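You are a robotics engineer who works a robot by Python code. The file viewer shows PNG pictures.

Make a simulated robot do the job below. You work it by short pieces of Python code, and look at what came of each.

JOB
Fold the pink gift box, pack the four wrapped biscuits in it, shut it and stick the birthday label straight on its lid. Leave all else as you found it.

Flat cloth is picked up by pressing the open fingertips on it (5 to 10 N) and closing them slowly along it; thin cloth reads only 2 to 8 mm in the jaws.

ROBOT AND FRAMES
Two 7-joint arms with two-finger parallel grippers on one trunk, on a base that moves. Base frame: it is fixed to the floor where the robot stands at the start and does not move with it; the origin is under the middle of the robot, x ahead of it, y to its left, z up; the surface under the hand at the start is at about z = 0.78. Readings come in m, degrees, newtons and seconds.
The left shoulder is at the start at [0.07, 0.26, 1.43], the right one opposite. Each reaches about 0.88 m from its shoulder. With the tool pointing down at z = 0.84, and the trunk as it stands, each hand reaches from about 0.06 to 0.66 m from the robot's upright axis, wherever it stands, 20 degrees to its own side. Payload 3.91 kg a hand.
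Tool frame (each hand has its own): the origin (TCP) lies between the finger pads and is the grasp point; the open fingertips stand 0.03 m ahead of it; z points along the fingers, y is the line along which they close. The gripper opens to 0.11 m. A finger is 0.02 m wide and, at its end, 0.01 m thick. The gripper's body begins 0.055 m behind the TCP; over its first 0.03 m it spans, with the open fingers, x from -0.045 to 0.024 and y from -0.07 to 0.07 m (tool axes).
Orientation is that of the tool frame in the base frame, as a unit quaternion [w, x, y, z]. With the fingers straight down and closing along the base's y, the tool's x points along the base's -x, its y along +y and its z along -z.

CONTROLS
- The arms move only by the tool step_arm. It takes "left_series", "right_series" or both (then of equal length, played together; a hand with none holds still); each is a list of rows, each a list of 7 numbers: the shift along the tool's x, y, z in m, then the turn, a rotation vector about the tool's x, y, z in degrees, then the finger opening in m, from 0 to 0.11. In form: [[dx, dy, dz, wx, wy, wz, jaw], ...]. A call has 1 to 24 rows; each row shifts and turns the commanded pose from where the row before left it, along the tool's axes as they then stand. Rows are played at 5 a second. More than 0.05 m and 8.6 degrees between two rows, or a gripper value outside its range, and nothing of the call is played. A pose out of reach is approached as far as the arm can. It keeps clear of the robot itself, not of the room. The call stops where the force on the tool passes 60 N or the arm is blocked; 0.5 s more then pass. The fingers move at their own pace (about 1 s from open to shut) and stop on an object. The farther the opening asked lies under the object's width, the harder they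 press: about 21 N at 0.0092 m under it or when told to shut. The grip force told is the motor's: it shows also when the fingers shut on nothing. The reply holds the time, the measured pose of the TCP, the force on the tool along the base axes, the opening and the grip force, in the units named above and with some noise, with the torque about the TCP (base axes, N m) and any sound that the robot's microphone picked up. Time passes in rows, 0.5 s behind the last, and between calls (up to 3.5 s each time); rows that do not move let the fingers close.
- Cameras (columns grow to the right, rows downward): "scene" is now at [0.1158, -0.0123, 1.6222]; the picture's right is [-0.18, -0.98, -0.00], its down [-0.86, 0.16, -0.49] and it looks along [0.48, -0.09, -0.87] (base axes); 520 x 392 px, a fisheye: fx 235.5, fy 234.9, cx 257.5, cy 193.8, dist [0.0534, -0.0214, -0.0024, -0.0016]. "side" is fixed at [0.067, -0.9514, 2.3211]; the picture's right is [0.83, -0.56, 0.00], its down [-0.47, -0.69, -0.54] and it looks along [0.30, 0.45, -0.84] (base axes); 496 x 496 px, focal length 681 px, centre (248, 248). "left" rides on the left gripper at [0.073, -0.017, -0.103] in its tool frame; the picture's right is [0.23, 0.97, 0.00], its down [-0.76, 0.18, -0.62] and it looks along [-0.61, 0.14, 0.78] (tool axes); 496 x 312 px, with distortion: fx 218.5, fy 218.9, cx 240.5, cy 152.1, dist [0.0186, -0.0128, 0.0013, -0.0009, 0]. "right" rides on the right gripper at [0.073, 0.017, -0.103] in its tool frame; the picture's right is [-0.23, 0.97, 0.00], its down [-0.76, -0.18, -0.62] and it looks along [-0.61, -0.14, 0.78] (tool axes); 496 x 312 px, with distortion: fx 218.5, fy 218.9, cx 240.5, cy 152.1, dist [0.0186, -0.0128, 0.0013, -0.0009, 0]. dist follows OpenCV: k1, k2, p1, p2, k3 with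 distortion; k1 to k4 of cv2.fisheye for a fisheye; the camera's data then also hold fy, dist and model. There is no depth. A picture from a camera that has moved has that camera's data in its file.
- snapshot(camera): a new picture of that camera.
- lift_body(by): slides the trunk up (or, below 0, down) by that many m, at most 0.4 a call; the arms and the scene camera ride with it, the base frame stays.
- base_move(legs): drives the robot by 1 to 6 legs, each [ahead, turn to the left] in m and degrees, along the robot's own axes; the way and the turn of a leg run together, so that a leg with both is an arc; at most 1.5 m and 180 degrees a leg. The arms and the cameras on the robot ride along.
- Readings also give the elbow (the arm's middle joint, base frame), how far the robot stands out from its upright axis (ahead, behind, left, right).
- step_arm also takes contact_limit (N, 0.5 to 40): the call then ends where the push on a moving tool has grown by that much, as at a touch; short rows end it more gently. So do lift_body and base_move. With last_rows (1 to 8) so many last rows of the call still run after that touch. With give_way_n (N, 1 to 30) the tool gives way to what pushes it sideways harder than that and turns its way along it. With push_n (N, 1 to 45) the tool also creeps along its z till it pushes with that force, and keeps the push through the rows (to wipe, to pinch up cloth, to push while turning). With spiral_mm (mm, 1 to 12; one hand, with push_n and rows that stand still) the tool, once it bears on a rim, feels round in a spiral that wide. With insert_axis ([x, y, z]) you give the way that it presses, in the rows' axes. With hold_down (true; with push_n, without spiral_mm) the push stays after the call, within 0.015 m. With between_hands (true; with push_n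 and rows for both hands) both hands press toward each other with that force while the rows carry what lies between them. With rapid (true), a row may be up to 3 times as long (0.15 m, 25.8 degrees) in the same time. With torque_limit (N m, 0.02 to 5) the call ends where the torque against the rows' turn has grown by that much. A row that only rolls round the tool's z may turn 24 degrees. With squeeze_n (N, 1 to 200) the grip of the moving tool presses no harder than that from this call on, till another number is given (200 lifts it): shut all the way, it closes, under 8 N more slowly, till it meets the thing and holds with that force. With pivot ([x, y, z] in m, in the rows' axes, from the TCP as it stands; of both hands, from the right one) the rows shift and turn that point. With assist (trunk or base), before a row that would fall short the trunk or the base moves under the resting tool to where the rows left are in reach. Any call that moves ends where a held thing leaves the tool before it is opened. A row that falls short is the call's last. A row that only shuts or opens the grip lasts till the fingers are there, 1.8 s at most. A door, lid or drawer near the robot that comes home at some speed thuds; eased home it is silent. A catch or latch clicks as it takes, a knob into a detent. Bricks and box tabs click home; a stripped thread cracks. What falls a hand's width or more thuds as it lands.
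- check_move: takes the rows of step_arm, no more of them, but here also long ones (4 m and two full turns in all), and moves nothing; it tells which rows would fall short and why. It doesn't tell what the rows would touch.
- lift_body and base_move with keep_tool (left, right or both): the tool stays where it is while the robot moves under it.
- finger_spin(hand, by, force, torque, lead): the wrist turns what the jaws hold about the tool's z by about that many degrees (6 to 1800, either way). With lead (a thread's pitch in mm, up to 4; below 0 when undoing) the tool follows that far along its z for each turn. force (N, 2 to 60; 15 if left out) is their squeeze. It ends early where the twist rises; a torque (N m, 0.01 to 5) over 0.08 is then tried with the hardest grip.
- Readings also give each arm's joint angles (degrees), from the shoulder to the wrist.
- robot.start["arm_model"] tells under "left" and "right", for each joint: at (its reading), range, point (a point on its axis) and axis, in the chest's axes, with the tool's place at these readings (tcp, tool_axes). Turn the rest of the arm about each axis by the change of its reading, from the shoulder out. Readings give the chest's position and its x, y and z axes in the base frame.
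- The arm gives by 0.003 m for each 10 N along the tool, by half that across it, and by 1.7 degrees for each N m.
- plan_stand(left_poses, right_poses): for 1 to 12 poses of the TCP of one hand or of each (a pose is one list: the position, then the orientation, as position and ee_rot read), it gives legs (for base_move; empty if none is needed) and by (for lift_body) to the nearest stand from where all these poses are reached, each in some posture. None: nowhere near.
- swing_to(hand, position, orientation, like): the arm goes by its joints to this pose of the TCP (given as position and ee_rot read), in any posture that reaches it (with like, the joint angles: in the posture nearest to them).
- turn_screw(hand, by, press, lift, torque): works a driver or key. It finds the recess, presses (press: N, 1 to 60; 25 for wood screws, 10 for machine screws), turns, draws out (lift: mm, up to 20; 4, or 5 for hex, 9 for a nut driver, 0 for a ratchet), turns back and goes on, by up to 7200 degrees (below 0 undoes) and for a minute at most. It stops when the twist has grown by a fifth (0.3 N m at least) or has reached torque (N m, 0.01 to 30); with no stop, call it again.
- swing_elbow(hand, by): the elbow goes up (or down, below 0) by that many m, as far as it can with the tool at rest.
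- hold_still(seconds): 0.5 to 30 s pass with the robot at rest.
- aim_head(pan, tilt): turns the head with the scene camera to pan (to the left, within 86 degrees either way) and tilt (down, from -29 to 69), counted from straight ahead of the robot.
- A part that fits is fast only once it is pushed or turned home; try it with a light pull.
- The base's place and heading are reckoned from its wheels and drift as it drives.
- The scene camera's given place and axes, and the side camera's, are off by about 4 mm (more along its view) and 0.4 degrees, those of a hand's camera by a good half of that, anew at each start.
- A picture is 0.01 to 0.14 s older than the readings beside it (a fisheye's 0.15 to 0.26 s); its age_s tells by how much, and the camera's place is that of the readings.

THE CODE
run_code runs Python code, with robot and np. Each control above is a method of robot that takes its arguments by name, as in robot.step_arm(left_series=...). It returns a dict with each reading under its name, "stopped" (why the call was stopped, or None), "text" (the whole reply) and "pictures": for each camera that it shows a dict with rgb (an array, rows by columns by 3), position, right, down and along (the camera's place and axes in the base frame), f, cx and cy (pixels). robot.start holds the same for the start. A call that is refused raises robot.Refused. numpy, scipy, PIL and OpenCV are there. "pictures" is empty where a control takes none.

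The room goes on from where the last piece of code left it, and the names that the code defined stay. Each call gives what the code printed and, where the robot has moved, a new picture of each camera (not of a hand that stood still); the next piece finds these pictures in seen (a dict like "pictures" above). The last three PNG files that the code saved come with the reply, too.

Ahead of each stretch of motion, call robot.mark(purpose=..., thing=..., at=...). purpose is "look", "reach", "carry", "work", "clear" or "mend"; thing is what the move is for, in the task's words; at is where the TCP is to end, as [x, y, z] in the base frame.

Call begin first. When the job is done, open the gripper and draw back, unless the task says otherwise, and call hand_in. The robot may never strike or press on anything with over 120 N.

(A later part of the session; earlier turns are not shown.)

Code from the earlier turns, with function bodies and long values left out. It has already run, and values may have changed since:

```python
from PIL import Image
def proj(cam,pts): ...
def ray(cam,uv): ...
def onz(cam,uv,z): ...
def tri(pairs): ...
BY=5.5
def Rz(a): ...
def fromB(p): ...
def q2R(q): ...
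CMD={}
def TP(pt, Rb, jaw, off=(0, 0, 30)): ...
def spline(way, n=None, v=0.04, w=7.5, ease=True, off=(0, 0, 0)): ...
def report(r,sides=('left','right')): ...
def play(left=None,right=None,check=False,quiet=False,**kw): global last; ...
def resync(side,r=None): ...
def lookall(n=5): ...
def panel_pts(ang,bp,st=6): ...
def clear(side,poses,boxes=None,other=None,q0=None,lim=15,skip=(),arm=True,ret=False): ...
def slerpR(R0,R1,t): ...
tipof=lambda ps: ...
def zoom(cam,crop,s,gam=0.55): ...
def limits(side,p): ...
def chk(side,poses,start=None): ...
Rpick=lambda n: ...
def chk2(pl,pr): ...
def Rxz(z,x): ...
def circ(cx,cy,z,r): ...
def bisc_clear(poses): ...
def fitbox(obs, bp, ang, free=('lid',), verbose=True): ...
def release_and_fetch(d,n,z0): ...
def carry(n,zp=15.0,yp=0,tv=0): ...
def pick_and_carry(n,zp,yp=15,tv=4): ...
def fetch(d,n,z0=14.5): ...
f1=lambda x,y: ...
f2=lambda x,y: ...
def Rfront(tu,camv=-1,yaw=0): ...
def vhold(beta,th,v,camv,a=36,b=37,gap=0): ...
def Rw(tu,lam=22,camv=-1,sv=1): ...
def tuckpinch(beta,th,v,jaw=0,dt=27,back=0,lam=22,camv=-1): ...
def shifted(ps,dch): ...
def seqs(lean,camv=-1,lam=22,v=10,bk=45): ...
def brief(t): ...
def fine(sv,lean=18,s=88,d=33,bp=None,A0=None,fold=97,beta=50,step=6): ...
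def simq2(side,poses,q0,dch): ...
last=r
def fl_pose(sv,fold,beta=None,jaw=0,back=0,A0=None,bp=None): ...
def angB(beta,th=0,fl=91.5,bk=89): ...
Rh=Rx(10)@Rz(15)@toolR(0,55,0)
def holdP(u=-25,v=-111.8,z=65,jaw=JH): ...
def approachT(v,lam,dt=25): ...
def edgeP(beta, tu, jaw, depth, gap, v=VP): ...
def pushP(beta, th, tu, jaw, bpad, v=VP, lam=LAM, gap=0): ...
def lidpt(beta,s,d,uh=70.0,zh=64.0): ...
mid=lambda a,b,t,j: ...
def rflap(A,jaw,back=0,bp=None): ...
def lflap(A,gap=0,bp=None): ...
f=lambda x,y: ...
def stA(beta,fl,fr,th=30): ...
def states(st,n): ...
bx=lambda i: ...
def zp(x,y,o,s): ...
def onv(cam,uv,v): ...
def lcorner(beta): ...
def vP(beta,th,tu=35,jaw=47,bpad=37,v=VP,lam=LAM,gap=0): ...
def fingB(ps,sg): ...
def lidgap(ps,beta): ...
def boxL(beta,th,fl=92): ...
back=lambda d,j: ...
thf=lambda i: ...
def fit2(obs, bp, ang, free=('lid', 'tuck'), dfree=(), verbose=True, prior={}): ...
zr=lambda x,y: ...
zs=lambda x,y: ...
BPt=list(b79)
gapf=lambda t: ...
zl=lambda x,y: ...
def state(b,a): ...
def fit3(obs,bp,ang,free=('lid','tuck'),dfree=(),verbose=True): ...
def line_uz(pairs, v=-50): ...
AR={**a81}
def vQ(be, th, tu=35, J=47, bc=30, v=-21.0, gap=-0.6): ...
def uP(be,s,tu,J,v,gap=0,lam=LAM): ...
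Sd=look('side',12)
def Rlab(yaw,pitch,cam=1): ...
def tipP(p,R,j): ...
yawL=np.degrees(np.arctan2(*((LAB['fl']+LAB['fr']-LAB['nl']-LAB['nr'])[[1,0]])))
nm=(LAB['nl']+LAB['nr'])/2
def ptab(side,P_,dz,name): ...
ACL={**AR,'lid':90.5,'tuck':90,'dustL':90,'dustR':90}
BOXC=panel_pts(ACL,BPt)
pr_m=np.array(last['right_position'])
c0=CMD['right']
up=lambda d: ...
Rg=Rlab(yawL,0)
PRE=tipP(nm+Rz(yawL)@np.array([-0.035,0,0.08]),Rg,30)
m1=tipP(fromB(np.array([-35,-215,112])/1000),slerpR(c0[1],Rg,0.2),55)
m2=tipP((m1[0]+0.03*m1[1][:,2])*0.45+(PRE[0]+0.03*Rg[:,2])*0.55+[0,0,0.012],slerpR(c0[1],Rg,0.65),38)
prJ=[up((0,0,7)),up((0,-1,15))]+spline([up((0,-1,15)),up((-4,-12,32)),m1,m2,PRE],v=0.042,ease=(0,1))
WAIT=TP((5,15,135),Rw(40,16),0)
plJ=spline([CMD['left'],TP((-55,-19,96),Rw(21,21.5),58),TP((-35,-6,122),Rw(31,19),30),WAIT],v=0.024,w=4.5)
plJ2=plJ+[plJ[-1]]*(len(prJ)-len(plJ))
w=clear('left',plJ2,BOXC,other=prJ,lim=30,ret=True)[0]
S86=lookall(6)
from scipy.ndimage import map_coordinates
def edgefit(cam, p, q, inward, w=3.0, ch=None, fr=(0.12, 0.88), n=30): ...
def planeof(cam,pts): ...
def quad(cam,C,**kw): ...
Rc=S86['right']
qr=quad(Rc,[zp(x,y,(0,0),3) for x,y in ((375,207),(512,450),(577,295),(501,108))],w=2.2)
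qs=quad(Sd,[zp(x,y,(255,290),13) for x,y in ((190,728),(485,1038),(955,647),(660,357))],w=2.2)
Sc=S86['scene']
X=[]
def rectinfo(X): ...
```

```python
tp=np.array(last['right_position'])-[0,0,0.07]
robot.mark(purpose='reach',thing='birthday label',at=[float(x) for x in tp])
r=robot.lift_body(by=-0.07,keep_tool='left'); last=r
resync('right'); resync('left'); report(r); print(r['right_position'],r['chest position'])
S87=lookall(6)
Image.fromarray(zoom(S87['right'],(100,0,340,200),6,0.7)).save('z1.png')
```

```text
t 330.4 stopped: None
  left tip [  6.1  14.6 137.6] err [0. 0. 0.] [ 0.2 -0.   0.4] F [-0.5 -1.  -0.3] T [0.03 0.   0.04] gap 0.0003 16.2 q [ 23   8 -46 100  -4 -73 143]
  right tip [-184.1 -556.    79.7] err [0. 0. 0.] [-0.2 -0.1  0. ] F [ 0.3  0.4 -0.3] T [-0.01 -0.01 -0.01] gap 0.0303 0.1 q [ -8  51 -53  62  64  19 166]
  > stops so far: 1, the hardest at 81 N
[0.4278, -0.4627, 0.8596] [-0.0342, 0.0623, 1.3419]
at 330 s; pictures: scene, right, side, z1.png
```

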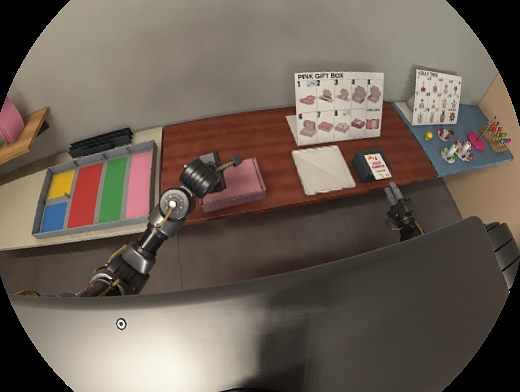

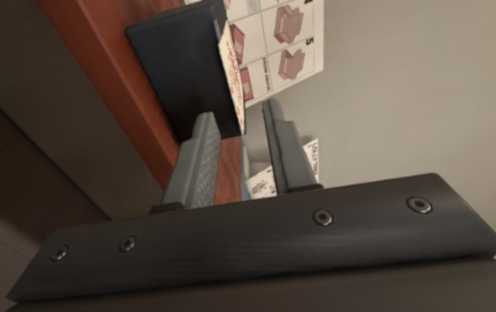

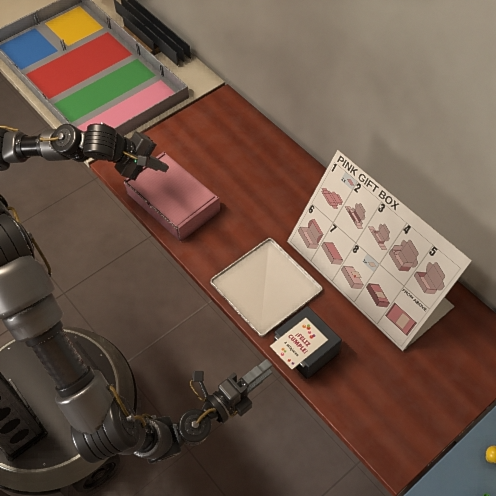

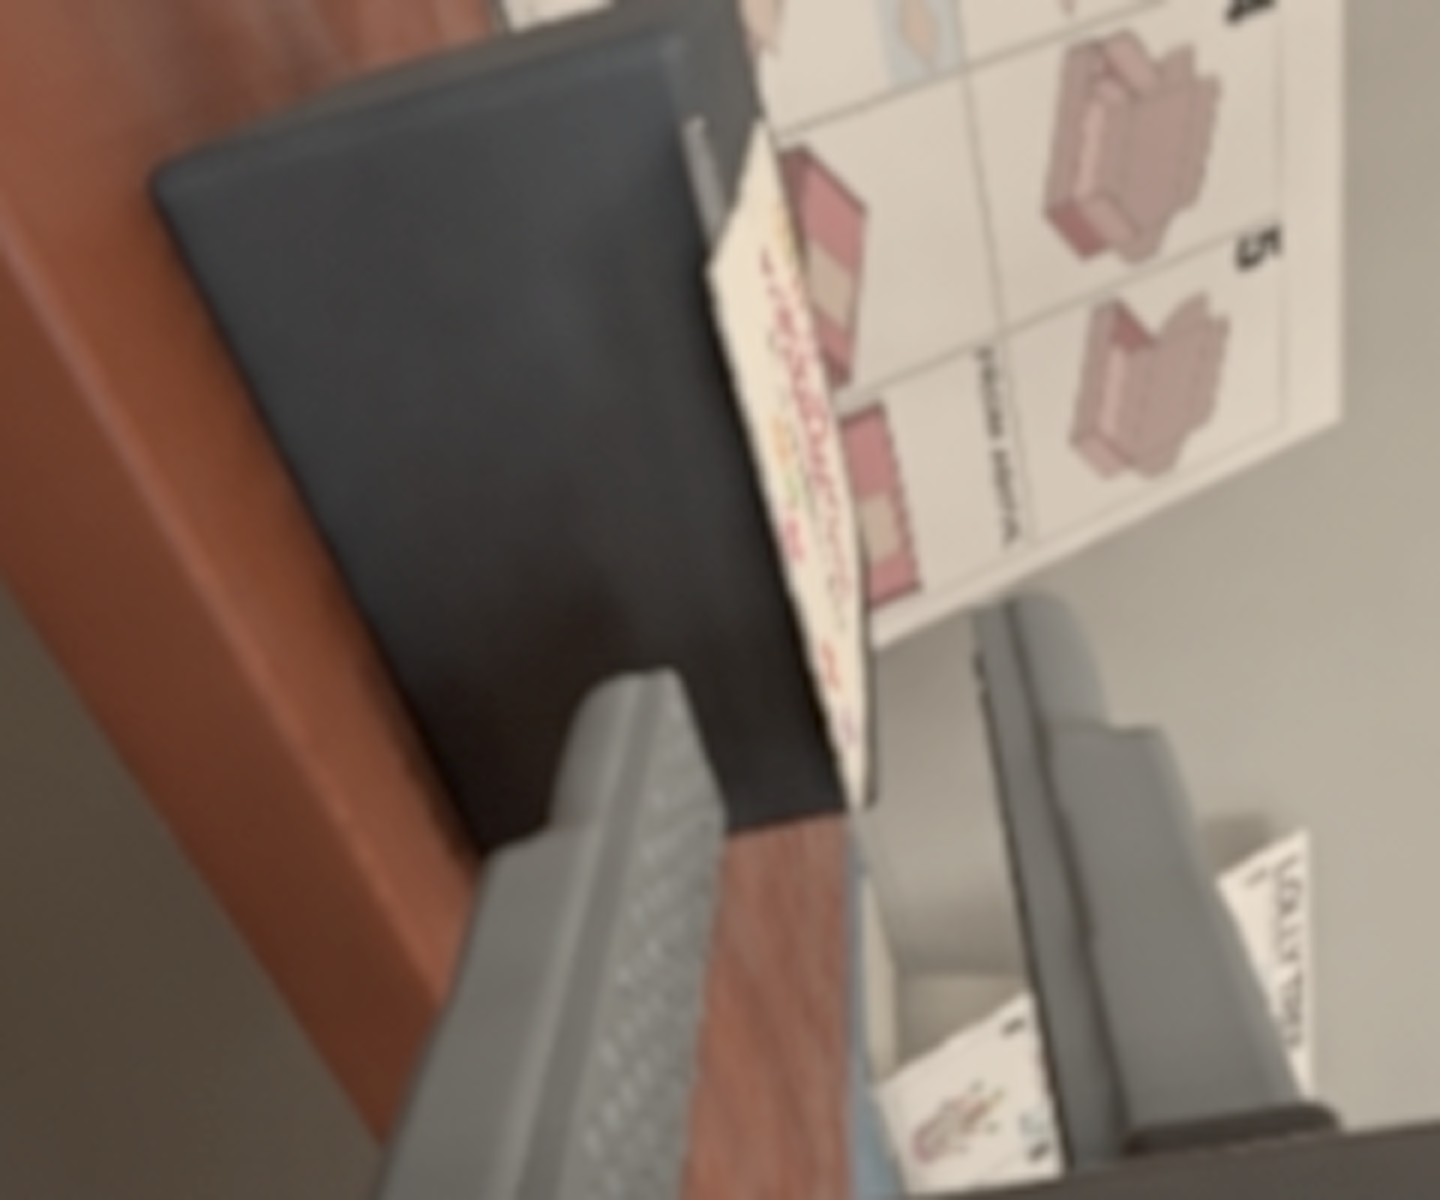

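```python
R2=S87['right']; z6=lambda x,y:zp(x,y,(100,0),6)
q2=[z6(708,268),z6(856,812),None,z6(762,118)]
X=[]
for i in (0,1,3):
    x,e=tri([(Rc,qr[i]),(R2,q2[i])]); X.append(x); print(i,np.round(x,4),np.round(np.array(e)*1000,1))
xb,e=tri([(Rc,zp(386,130,(0,0),3)),(R2,z6(685,125))]); print('bar',np.round(xb,4),e)
xk,e=tri([(Rc,zp(150,156,(0,0),3)),(R2,z6(152,182))]); print('block foot',np.round(xk,4),e)
zL=np.mean([x[2] for x in X]); LQ=np.array([np.ravel(onz(Rc,q,zL)) for q in qr]); rectinfo(LQ)
nm=(X[0]+X[1])/2; ax=Rz(6.2)[:,0]; print('near mid',nm,'overhang',(xb-nm)@ax*1000)
p,R,j=CMD['right']; Rm=q2R(last['right_ee_rot']); print('in tool',np.round((np.array(X)-p)@Rm*1000,1))
```

```text
0 [ 0.4895 -0.4152  0.8557] [0.1 0.1]
1 [ 0.4974 -0.4904  0.856 ] [0.7 0.7]
3 [ 0.6036 -0.4023  0.8571] [0.7 0.7]
bar [ 0.5153 -0.401   0.854 ] [np.float64(0.0005016966211443015), np.float64(0.0005016966211443219)]
block foot [ 0.5237 -0.392   0.7826] [np.float64(0.00023546615762030107), np.float64(0.00023546615762017953)]
len 118.8 wid 76.8 yaw 6.20 / 6.30 near mid [ 0.4925 -0.4529  0.8563] sides [ 76.2 119.   77.4 118.5]
near mid [ 0.49343658 -0.45279654  0.8558354 ] overhang 27.332080641525955
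in tool [[ 40.6  -4.   66.4]
 [-35.   -3.9  66.2]
 [ 41.3  -2.9 181.2]]
at 330 s; pictures: none, as the robot has not moved
```

```python
Rg=Rlab(6.2,0)
G=tipP(nm+ax*0.015+[0,0,0.0003],Rg,16)
prK=spline([CMD['right'],tipP(nm-ax*0.008+[0,0,0.0003],Rg,22),G],5)
prK+=[(G[0],G[1],0.0)]
print(limits('right',prK),chk('right',prK))
robot.mark(purpose='reach',thing='birthday label',at=[float(x) for x in G[0]])
r=play(None,prK[:-1])
pe=np.array(r['right_position'])-G[0]; print('err',np.round(pe*1000,1))
if abs(pe[2])<0.0016: r=play(None,prK[-1:])
S88=lookall(6)
Image.fromarray(zoom(S88['right'],(100,0,340,200),6,0.7)).save('z1.png')
Image.fromarray(zoom(S88['side'],(235,290,365,400),11,0.7)).save('z2.png')
```

```text
right 6 rows, max step 0.016 m 0.0 deg
True every row is in reach
t 331.6 stopped: None
  left tip [  6.1  14.5 137.4] err [-0.  -0.1 -0.2] [ 0.2 -0.   0.4] F [-0.6 -0.5 -0.1] T [-0.01 -0.01  0.03] gap 0.0003 16.4 q [ 23   8 -46 100  -4 -73 143]
  right tip [-134.2 -556.9   76.4] err [-1.5  0.4  0.1] [-0.2 -0.4  0.2] F [-0.1 -0.2 -0.7] T [-0.01 -0.02  0.  ] gap 0.0158 0.0 q [ -5  46 -40  61  50  24 158]
  > right joints allow a turn about the tool's z of: [110.0, -360.0]
  > stops so far: 1, the hardest at 81 N
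err [-1.5  0.1  0.1]
t 332.4 stopped: None
  left tip [  6.1  14.6 137.2] err [ 0.   0.  -0.4] [ 0.2 -0.   0.4] F [-0.1 -0.7  0. ] T [-0.03  0.02 -0.02] gap 0.0003 16.3 q [ 23   8 -46 100  -4 -73 143]
  right tip [-134.4 -557.3   76.1] err [-1.6  0.  -0.1] [-0.1 -0.1  0.2] F [0.3 0.1 0.6] T [-0.02 -0.01 -0.02] gap 0.0 21.0 q [ -5  47 -40  61  50  24 158]
  > right joints allow a turn about the tool's z of: [110.0, -360.0]
  > stops so far: 1, the hardest at 81 N
at 332 s; pictures: scene, right, side, z1.png, z2.png
```

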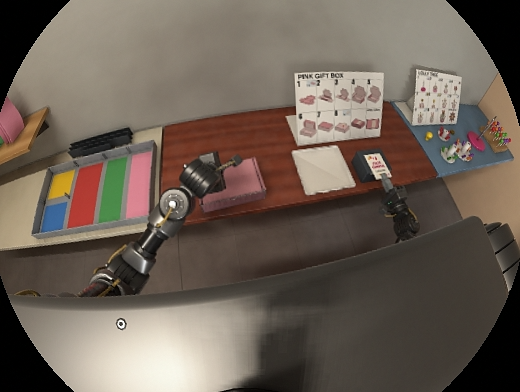

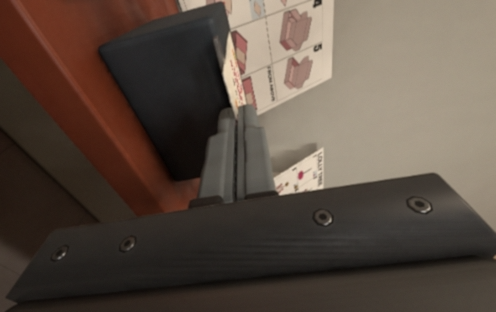

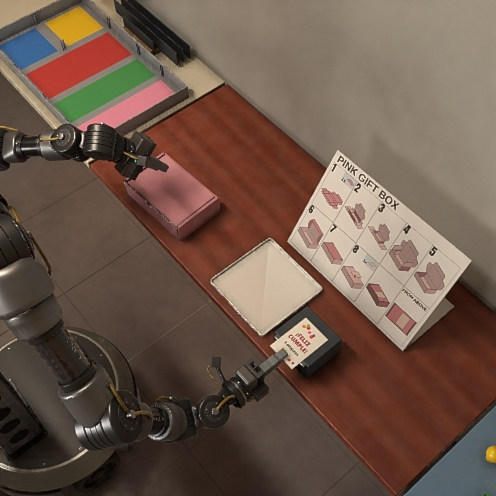

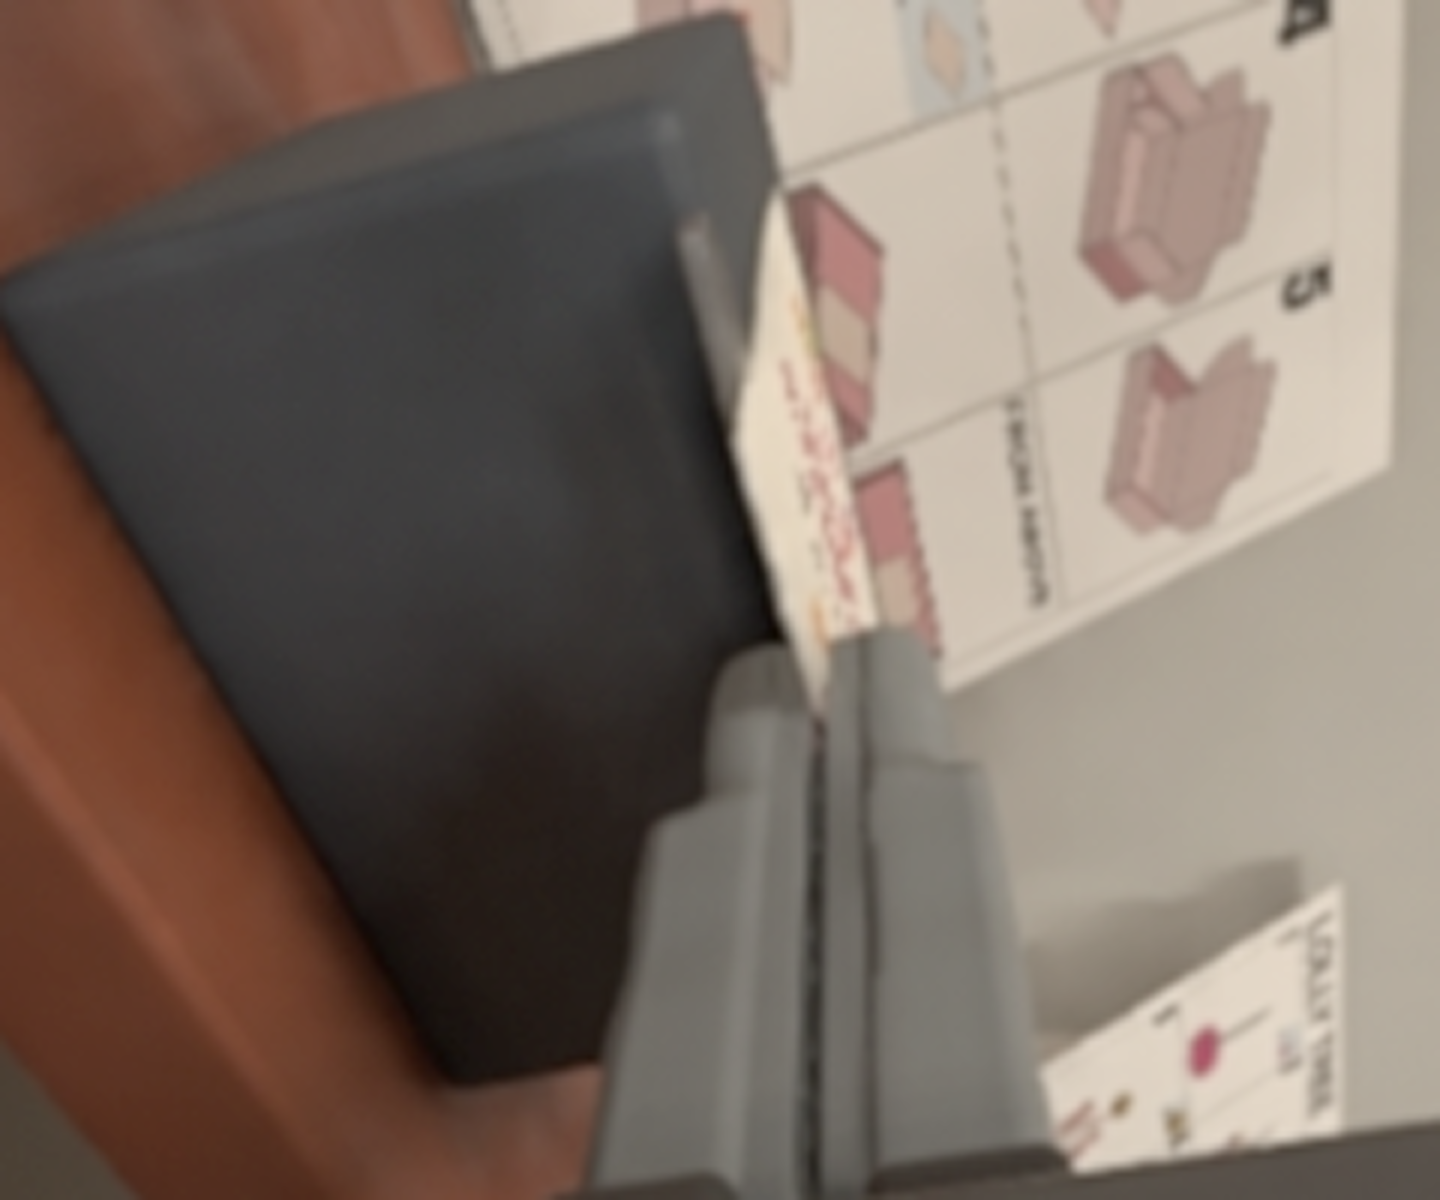

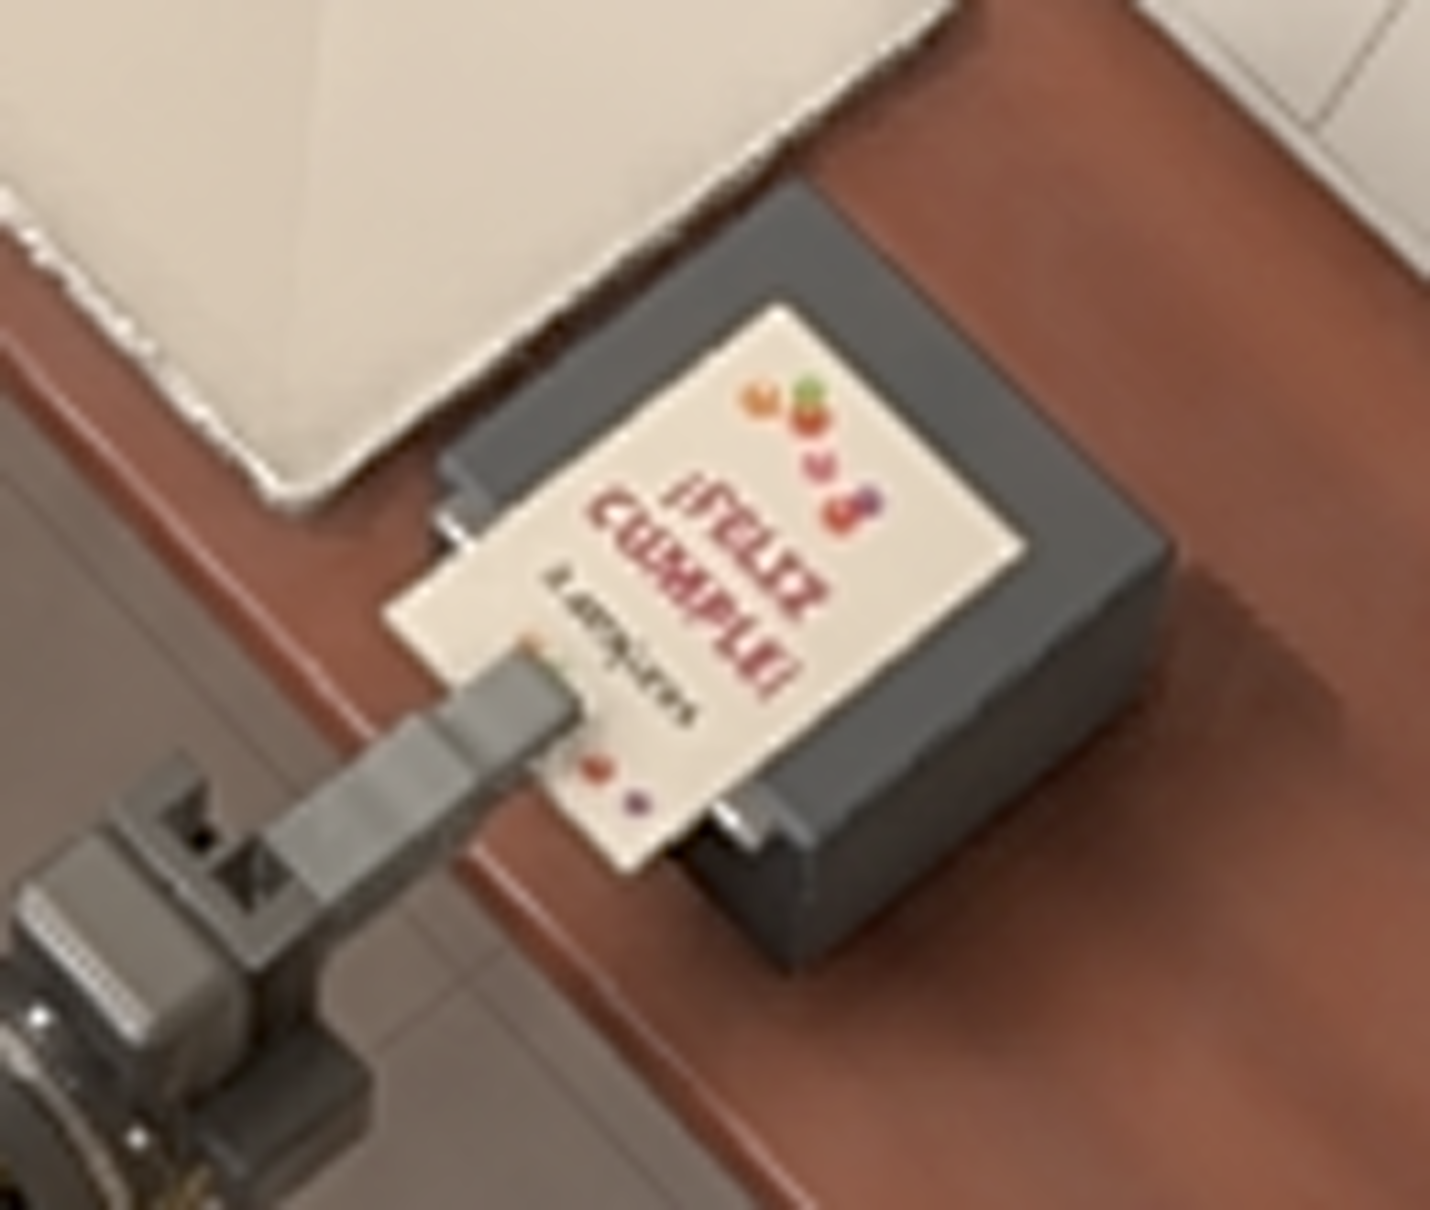

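```python
resync('right'); p,R,j=CMD['right']; GRAB=(p.copy(),R.copy(),j)
prL=[(p-ax*a/1000+[0,0,b/1000],R,0.0) for a,b in ((2,1),(5,3),(9,6),(13,10),(16,14),(19,19),(21,24),(22,29))]
robot.mark(purpose='carry',thing='birthday label (draw it off the dispenser)',at=[float(x) for x in prL[-1][0]])
r=play(None,prL,contact_limit=6)
S89=lookall(6)
Image.fromarray(zoom(S89['right'],(100,0,340,200),6,0.7)).save('z1.png')
Image.fromarray(zoom(S89['side'],(235,290,365,400),11,0.7)).save('z2.png')
```

```text
t 334.6 stopped: None
  left tip [  6.2  14.5 137.1] err [ 0.1 -0.  -0.5] [ 0.2 -0.   0.4] F [ 0.  -0.4  0. ] T [ 0.02 -0.04  0.01] gap 0.0003 16.9 q [ 23   8 -46 100  -4 -73 143]
  right tip [-155.1 -556.3  105.6] err [ 1.2 -0.8  0.6] [ 0.  -0.1  0. ] F [-0.3  0.9  0.7] T [ 0.04  0.02 -0.02] gap 0.0 20.9 q [-12  52 -39  72  52  19 157]
  > right joints allow a turn about the tool's z of: [100.0, -350.0]
  > stops so far: 1, the hardest at 81 N
at 335 s; pictures: scene, right, side, z1.png, z2.png
```

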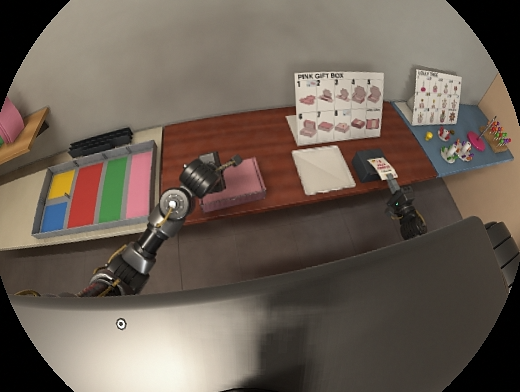

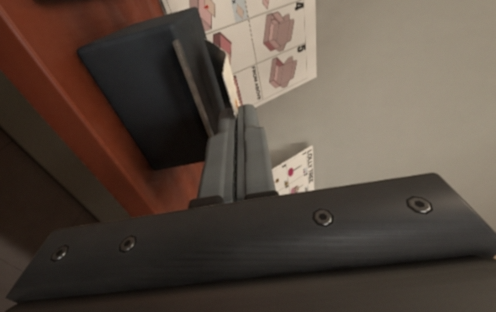

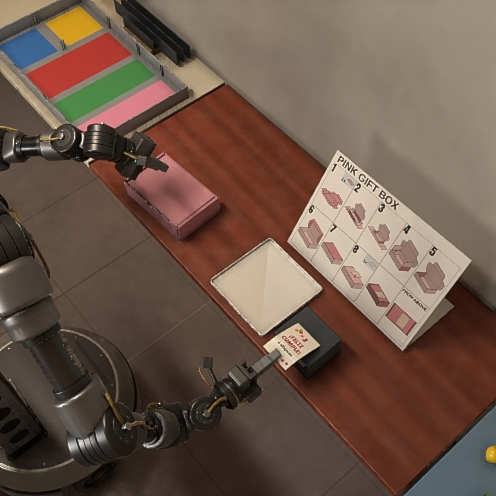

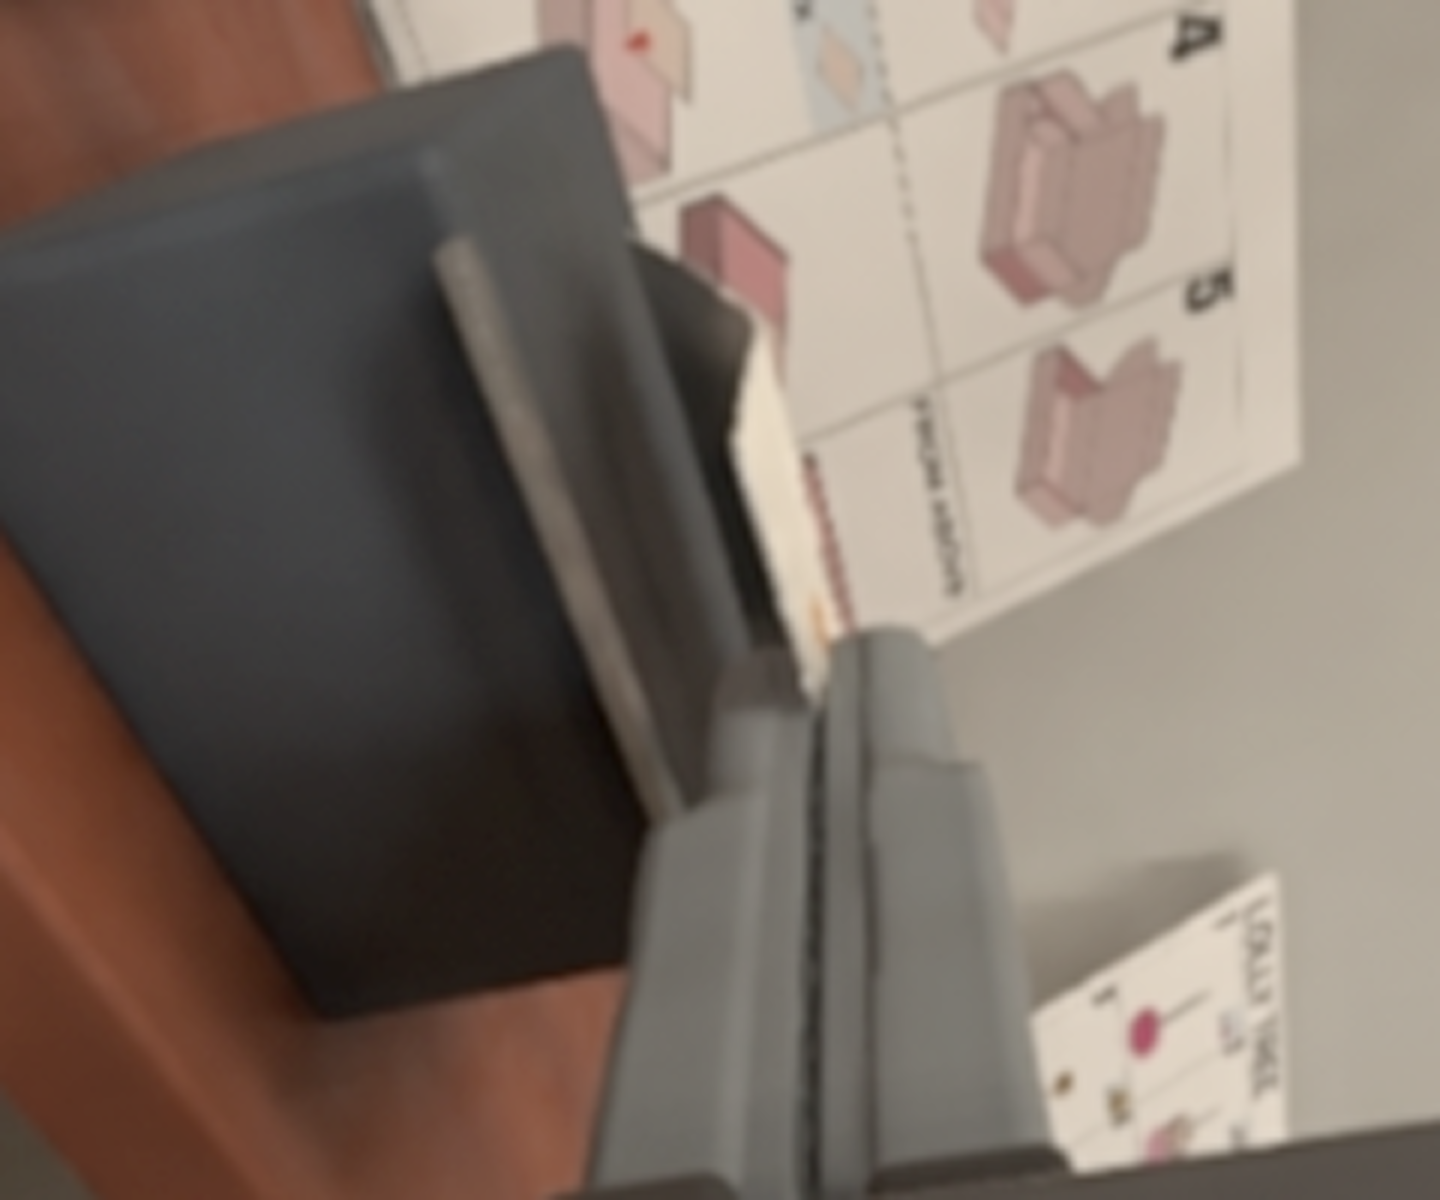

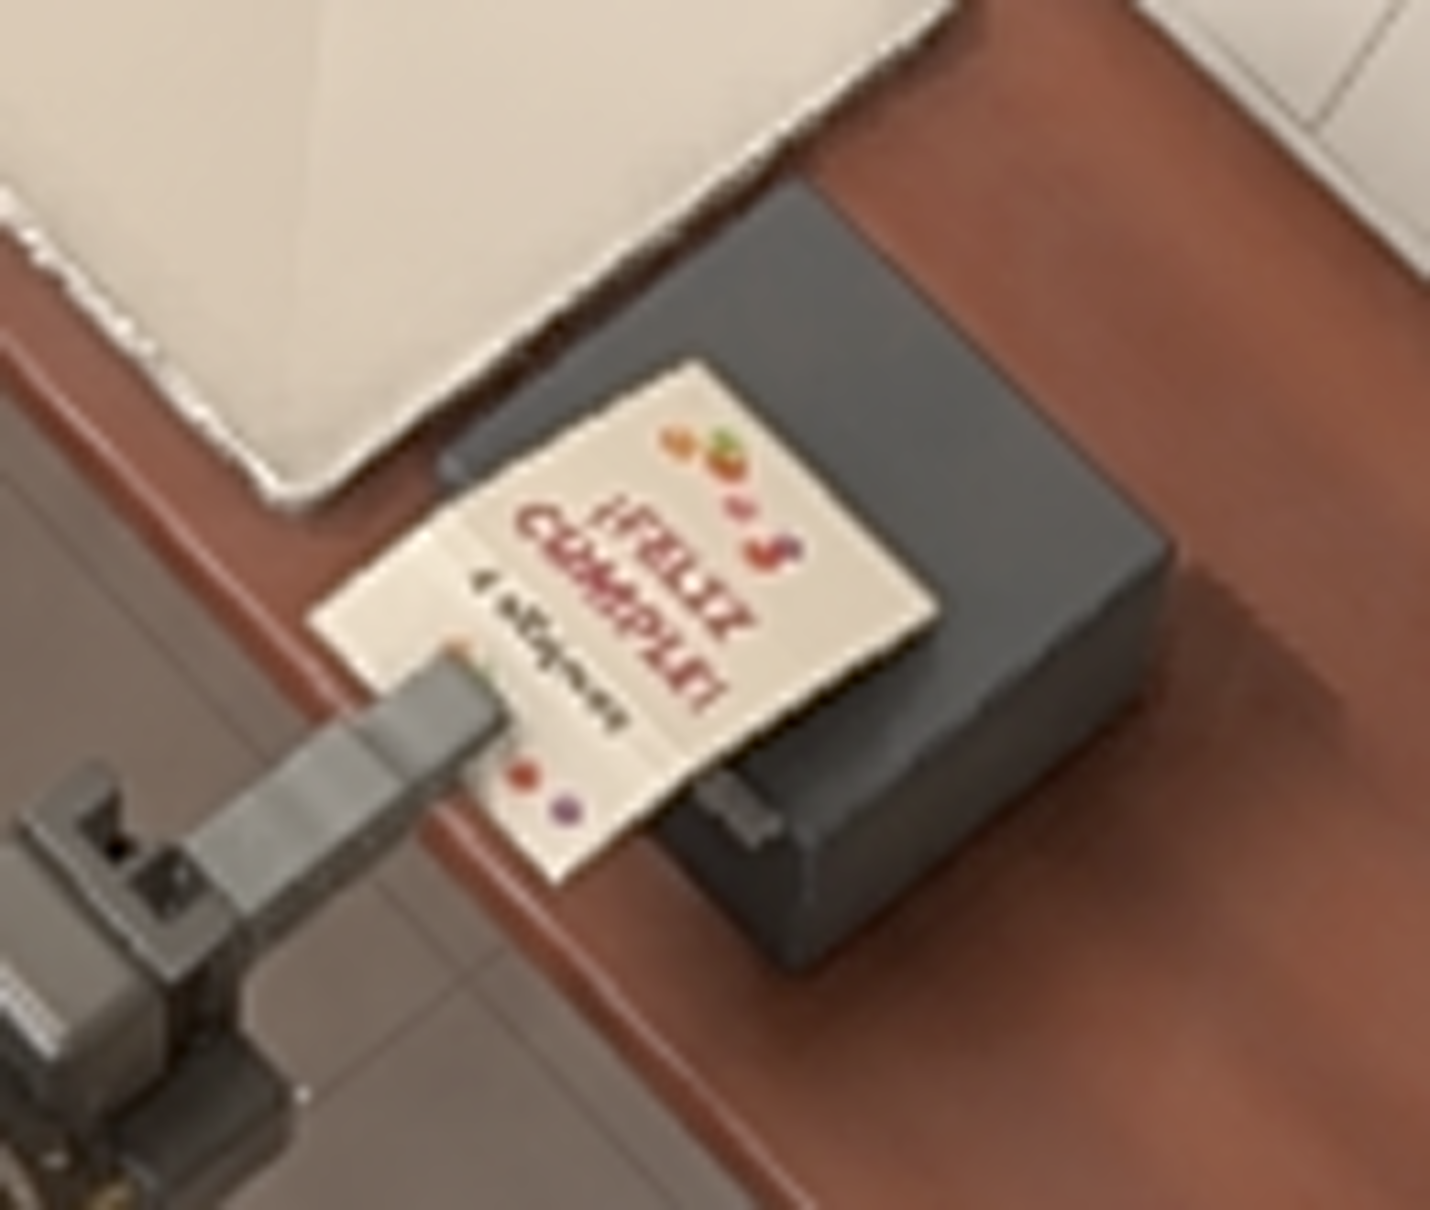

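```python
resync('right')
t0=tipof(CMD['right']); print(t0)
RL=lambda yaw,pitch: Rz(-BY)@Rlab(yaw,pitch)
way=[TP(t0+[-2,3,24],RL(6.2,0),0),TP((-148,-510,152),RL(6.6,0),0),TP((-112,-360,152),RL(8.4,0),0),TP((-72,-190,142),RL(10.2,0),0)]
prM=spline([CMD['right']]+way,v=0.034)
print(limits('right',prM)); clear('right',prM,BOXC,lim=40)
fut=prM+spline([prM[-1],TP((-50,-18,115),RL(BY,0),0),TP((-42,-18,82),RL(BY,8),0),TP((-85,-18,82),RL(BY,8),20)],v=0.04)
print(brief(chk('right',prM)),'|',brief(chk('right',fut)))
```

```text
[-155.14533433 -556.34324347  105.6       ]
right 12 rows, max step 0.040 m 0.5 deg
True
right 12 rows; near: 
   q end [ -9  18 -37 102  35   0 100] min margin 19 max err 0.0000
every row is in reach | every row is in reach
at 335 s; pictures: scene, side
```

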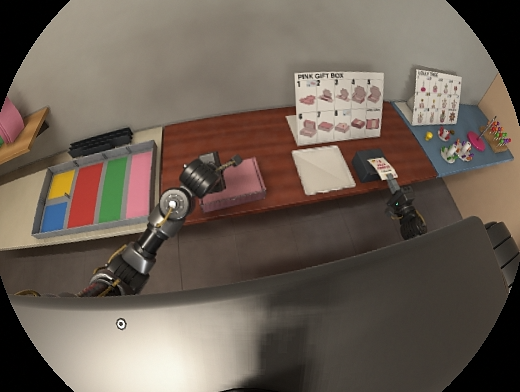

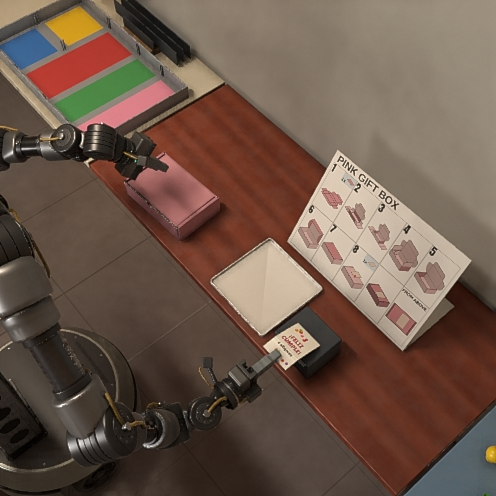

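```python
robot.mark(purpose='carry',thing='birthday label',at=[float(x) for x in prM[-1][0]])
r=play(None,prM)
S90=lookall(6)
Image.fromarray(zoom(S90['right'],(100,0,340,200),6,0.6)).save('z1.png')
Image.fromarray(zoom(S90['side'],(120,140,280,300),9,0.7)).save('z2.png')
Image.fromarray(zoom(S90['scene'],(190,135,340,235),10,0.7)).save('z3.png')
```

```text
t 337.5 stopped: None
  left tip [  6.2  14.5 137.2] err [ 0.1 -0.  -0.4] [ 0.2 -0.   0.4] F [ 0.  0. -1.] T [-0.02 -0.03  0.  ] gap 0.0003 16.7 q [ 23   8 -46 100  -4 -73 143]
  right tip [ -72.9 -189.3  142.7] err [-0.9  0.6  0.6] [-0.1 -0.1  0.1] F [-0.2 -0.7  0. ] T [0.03 0.   0.01] gap 0.0 21.2 q [ -1  25 -54 101  51  -4 106]
  > right joints allow a turn about the tool's z of: [70.0, -290.0]
  > stops so far: 1, the hardest at 81 N
at 338 s; pictures: scene, right, side, z1.png, z2.png, z3.png
```

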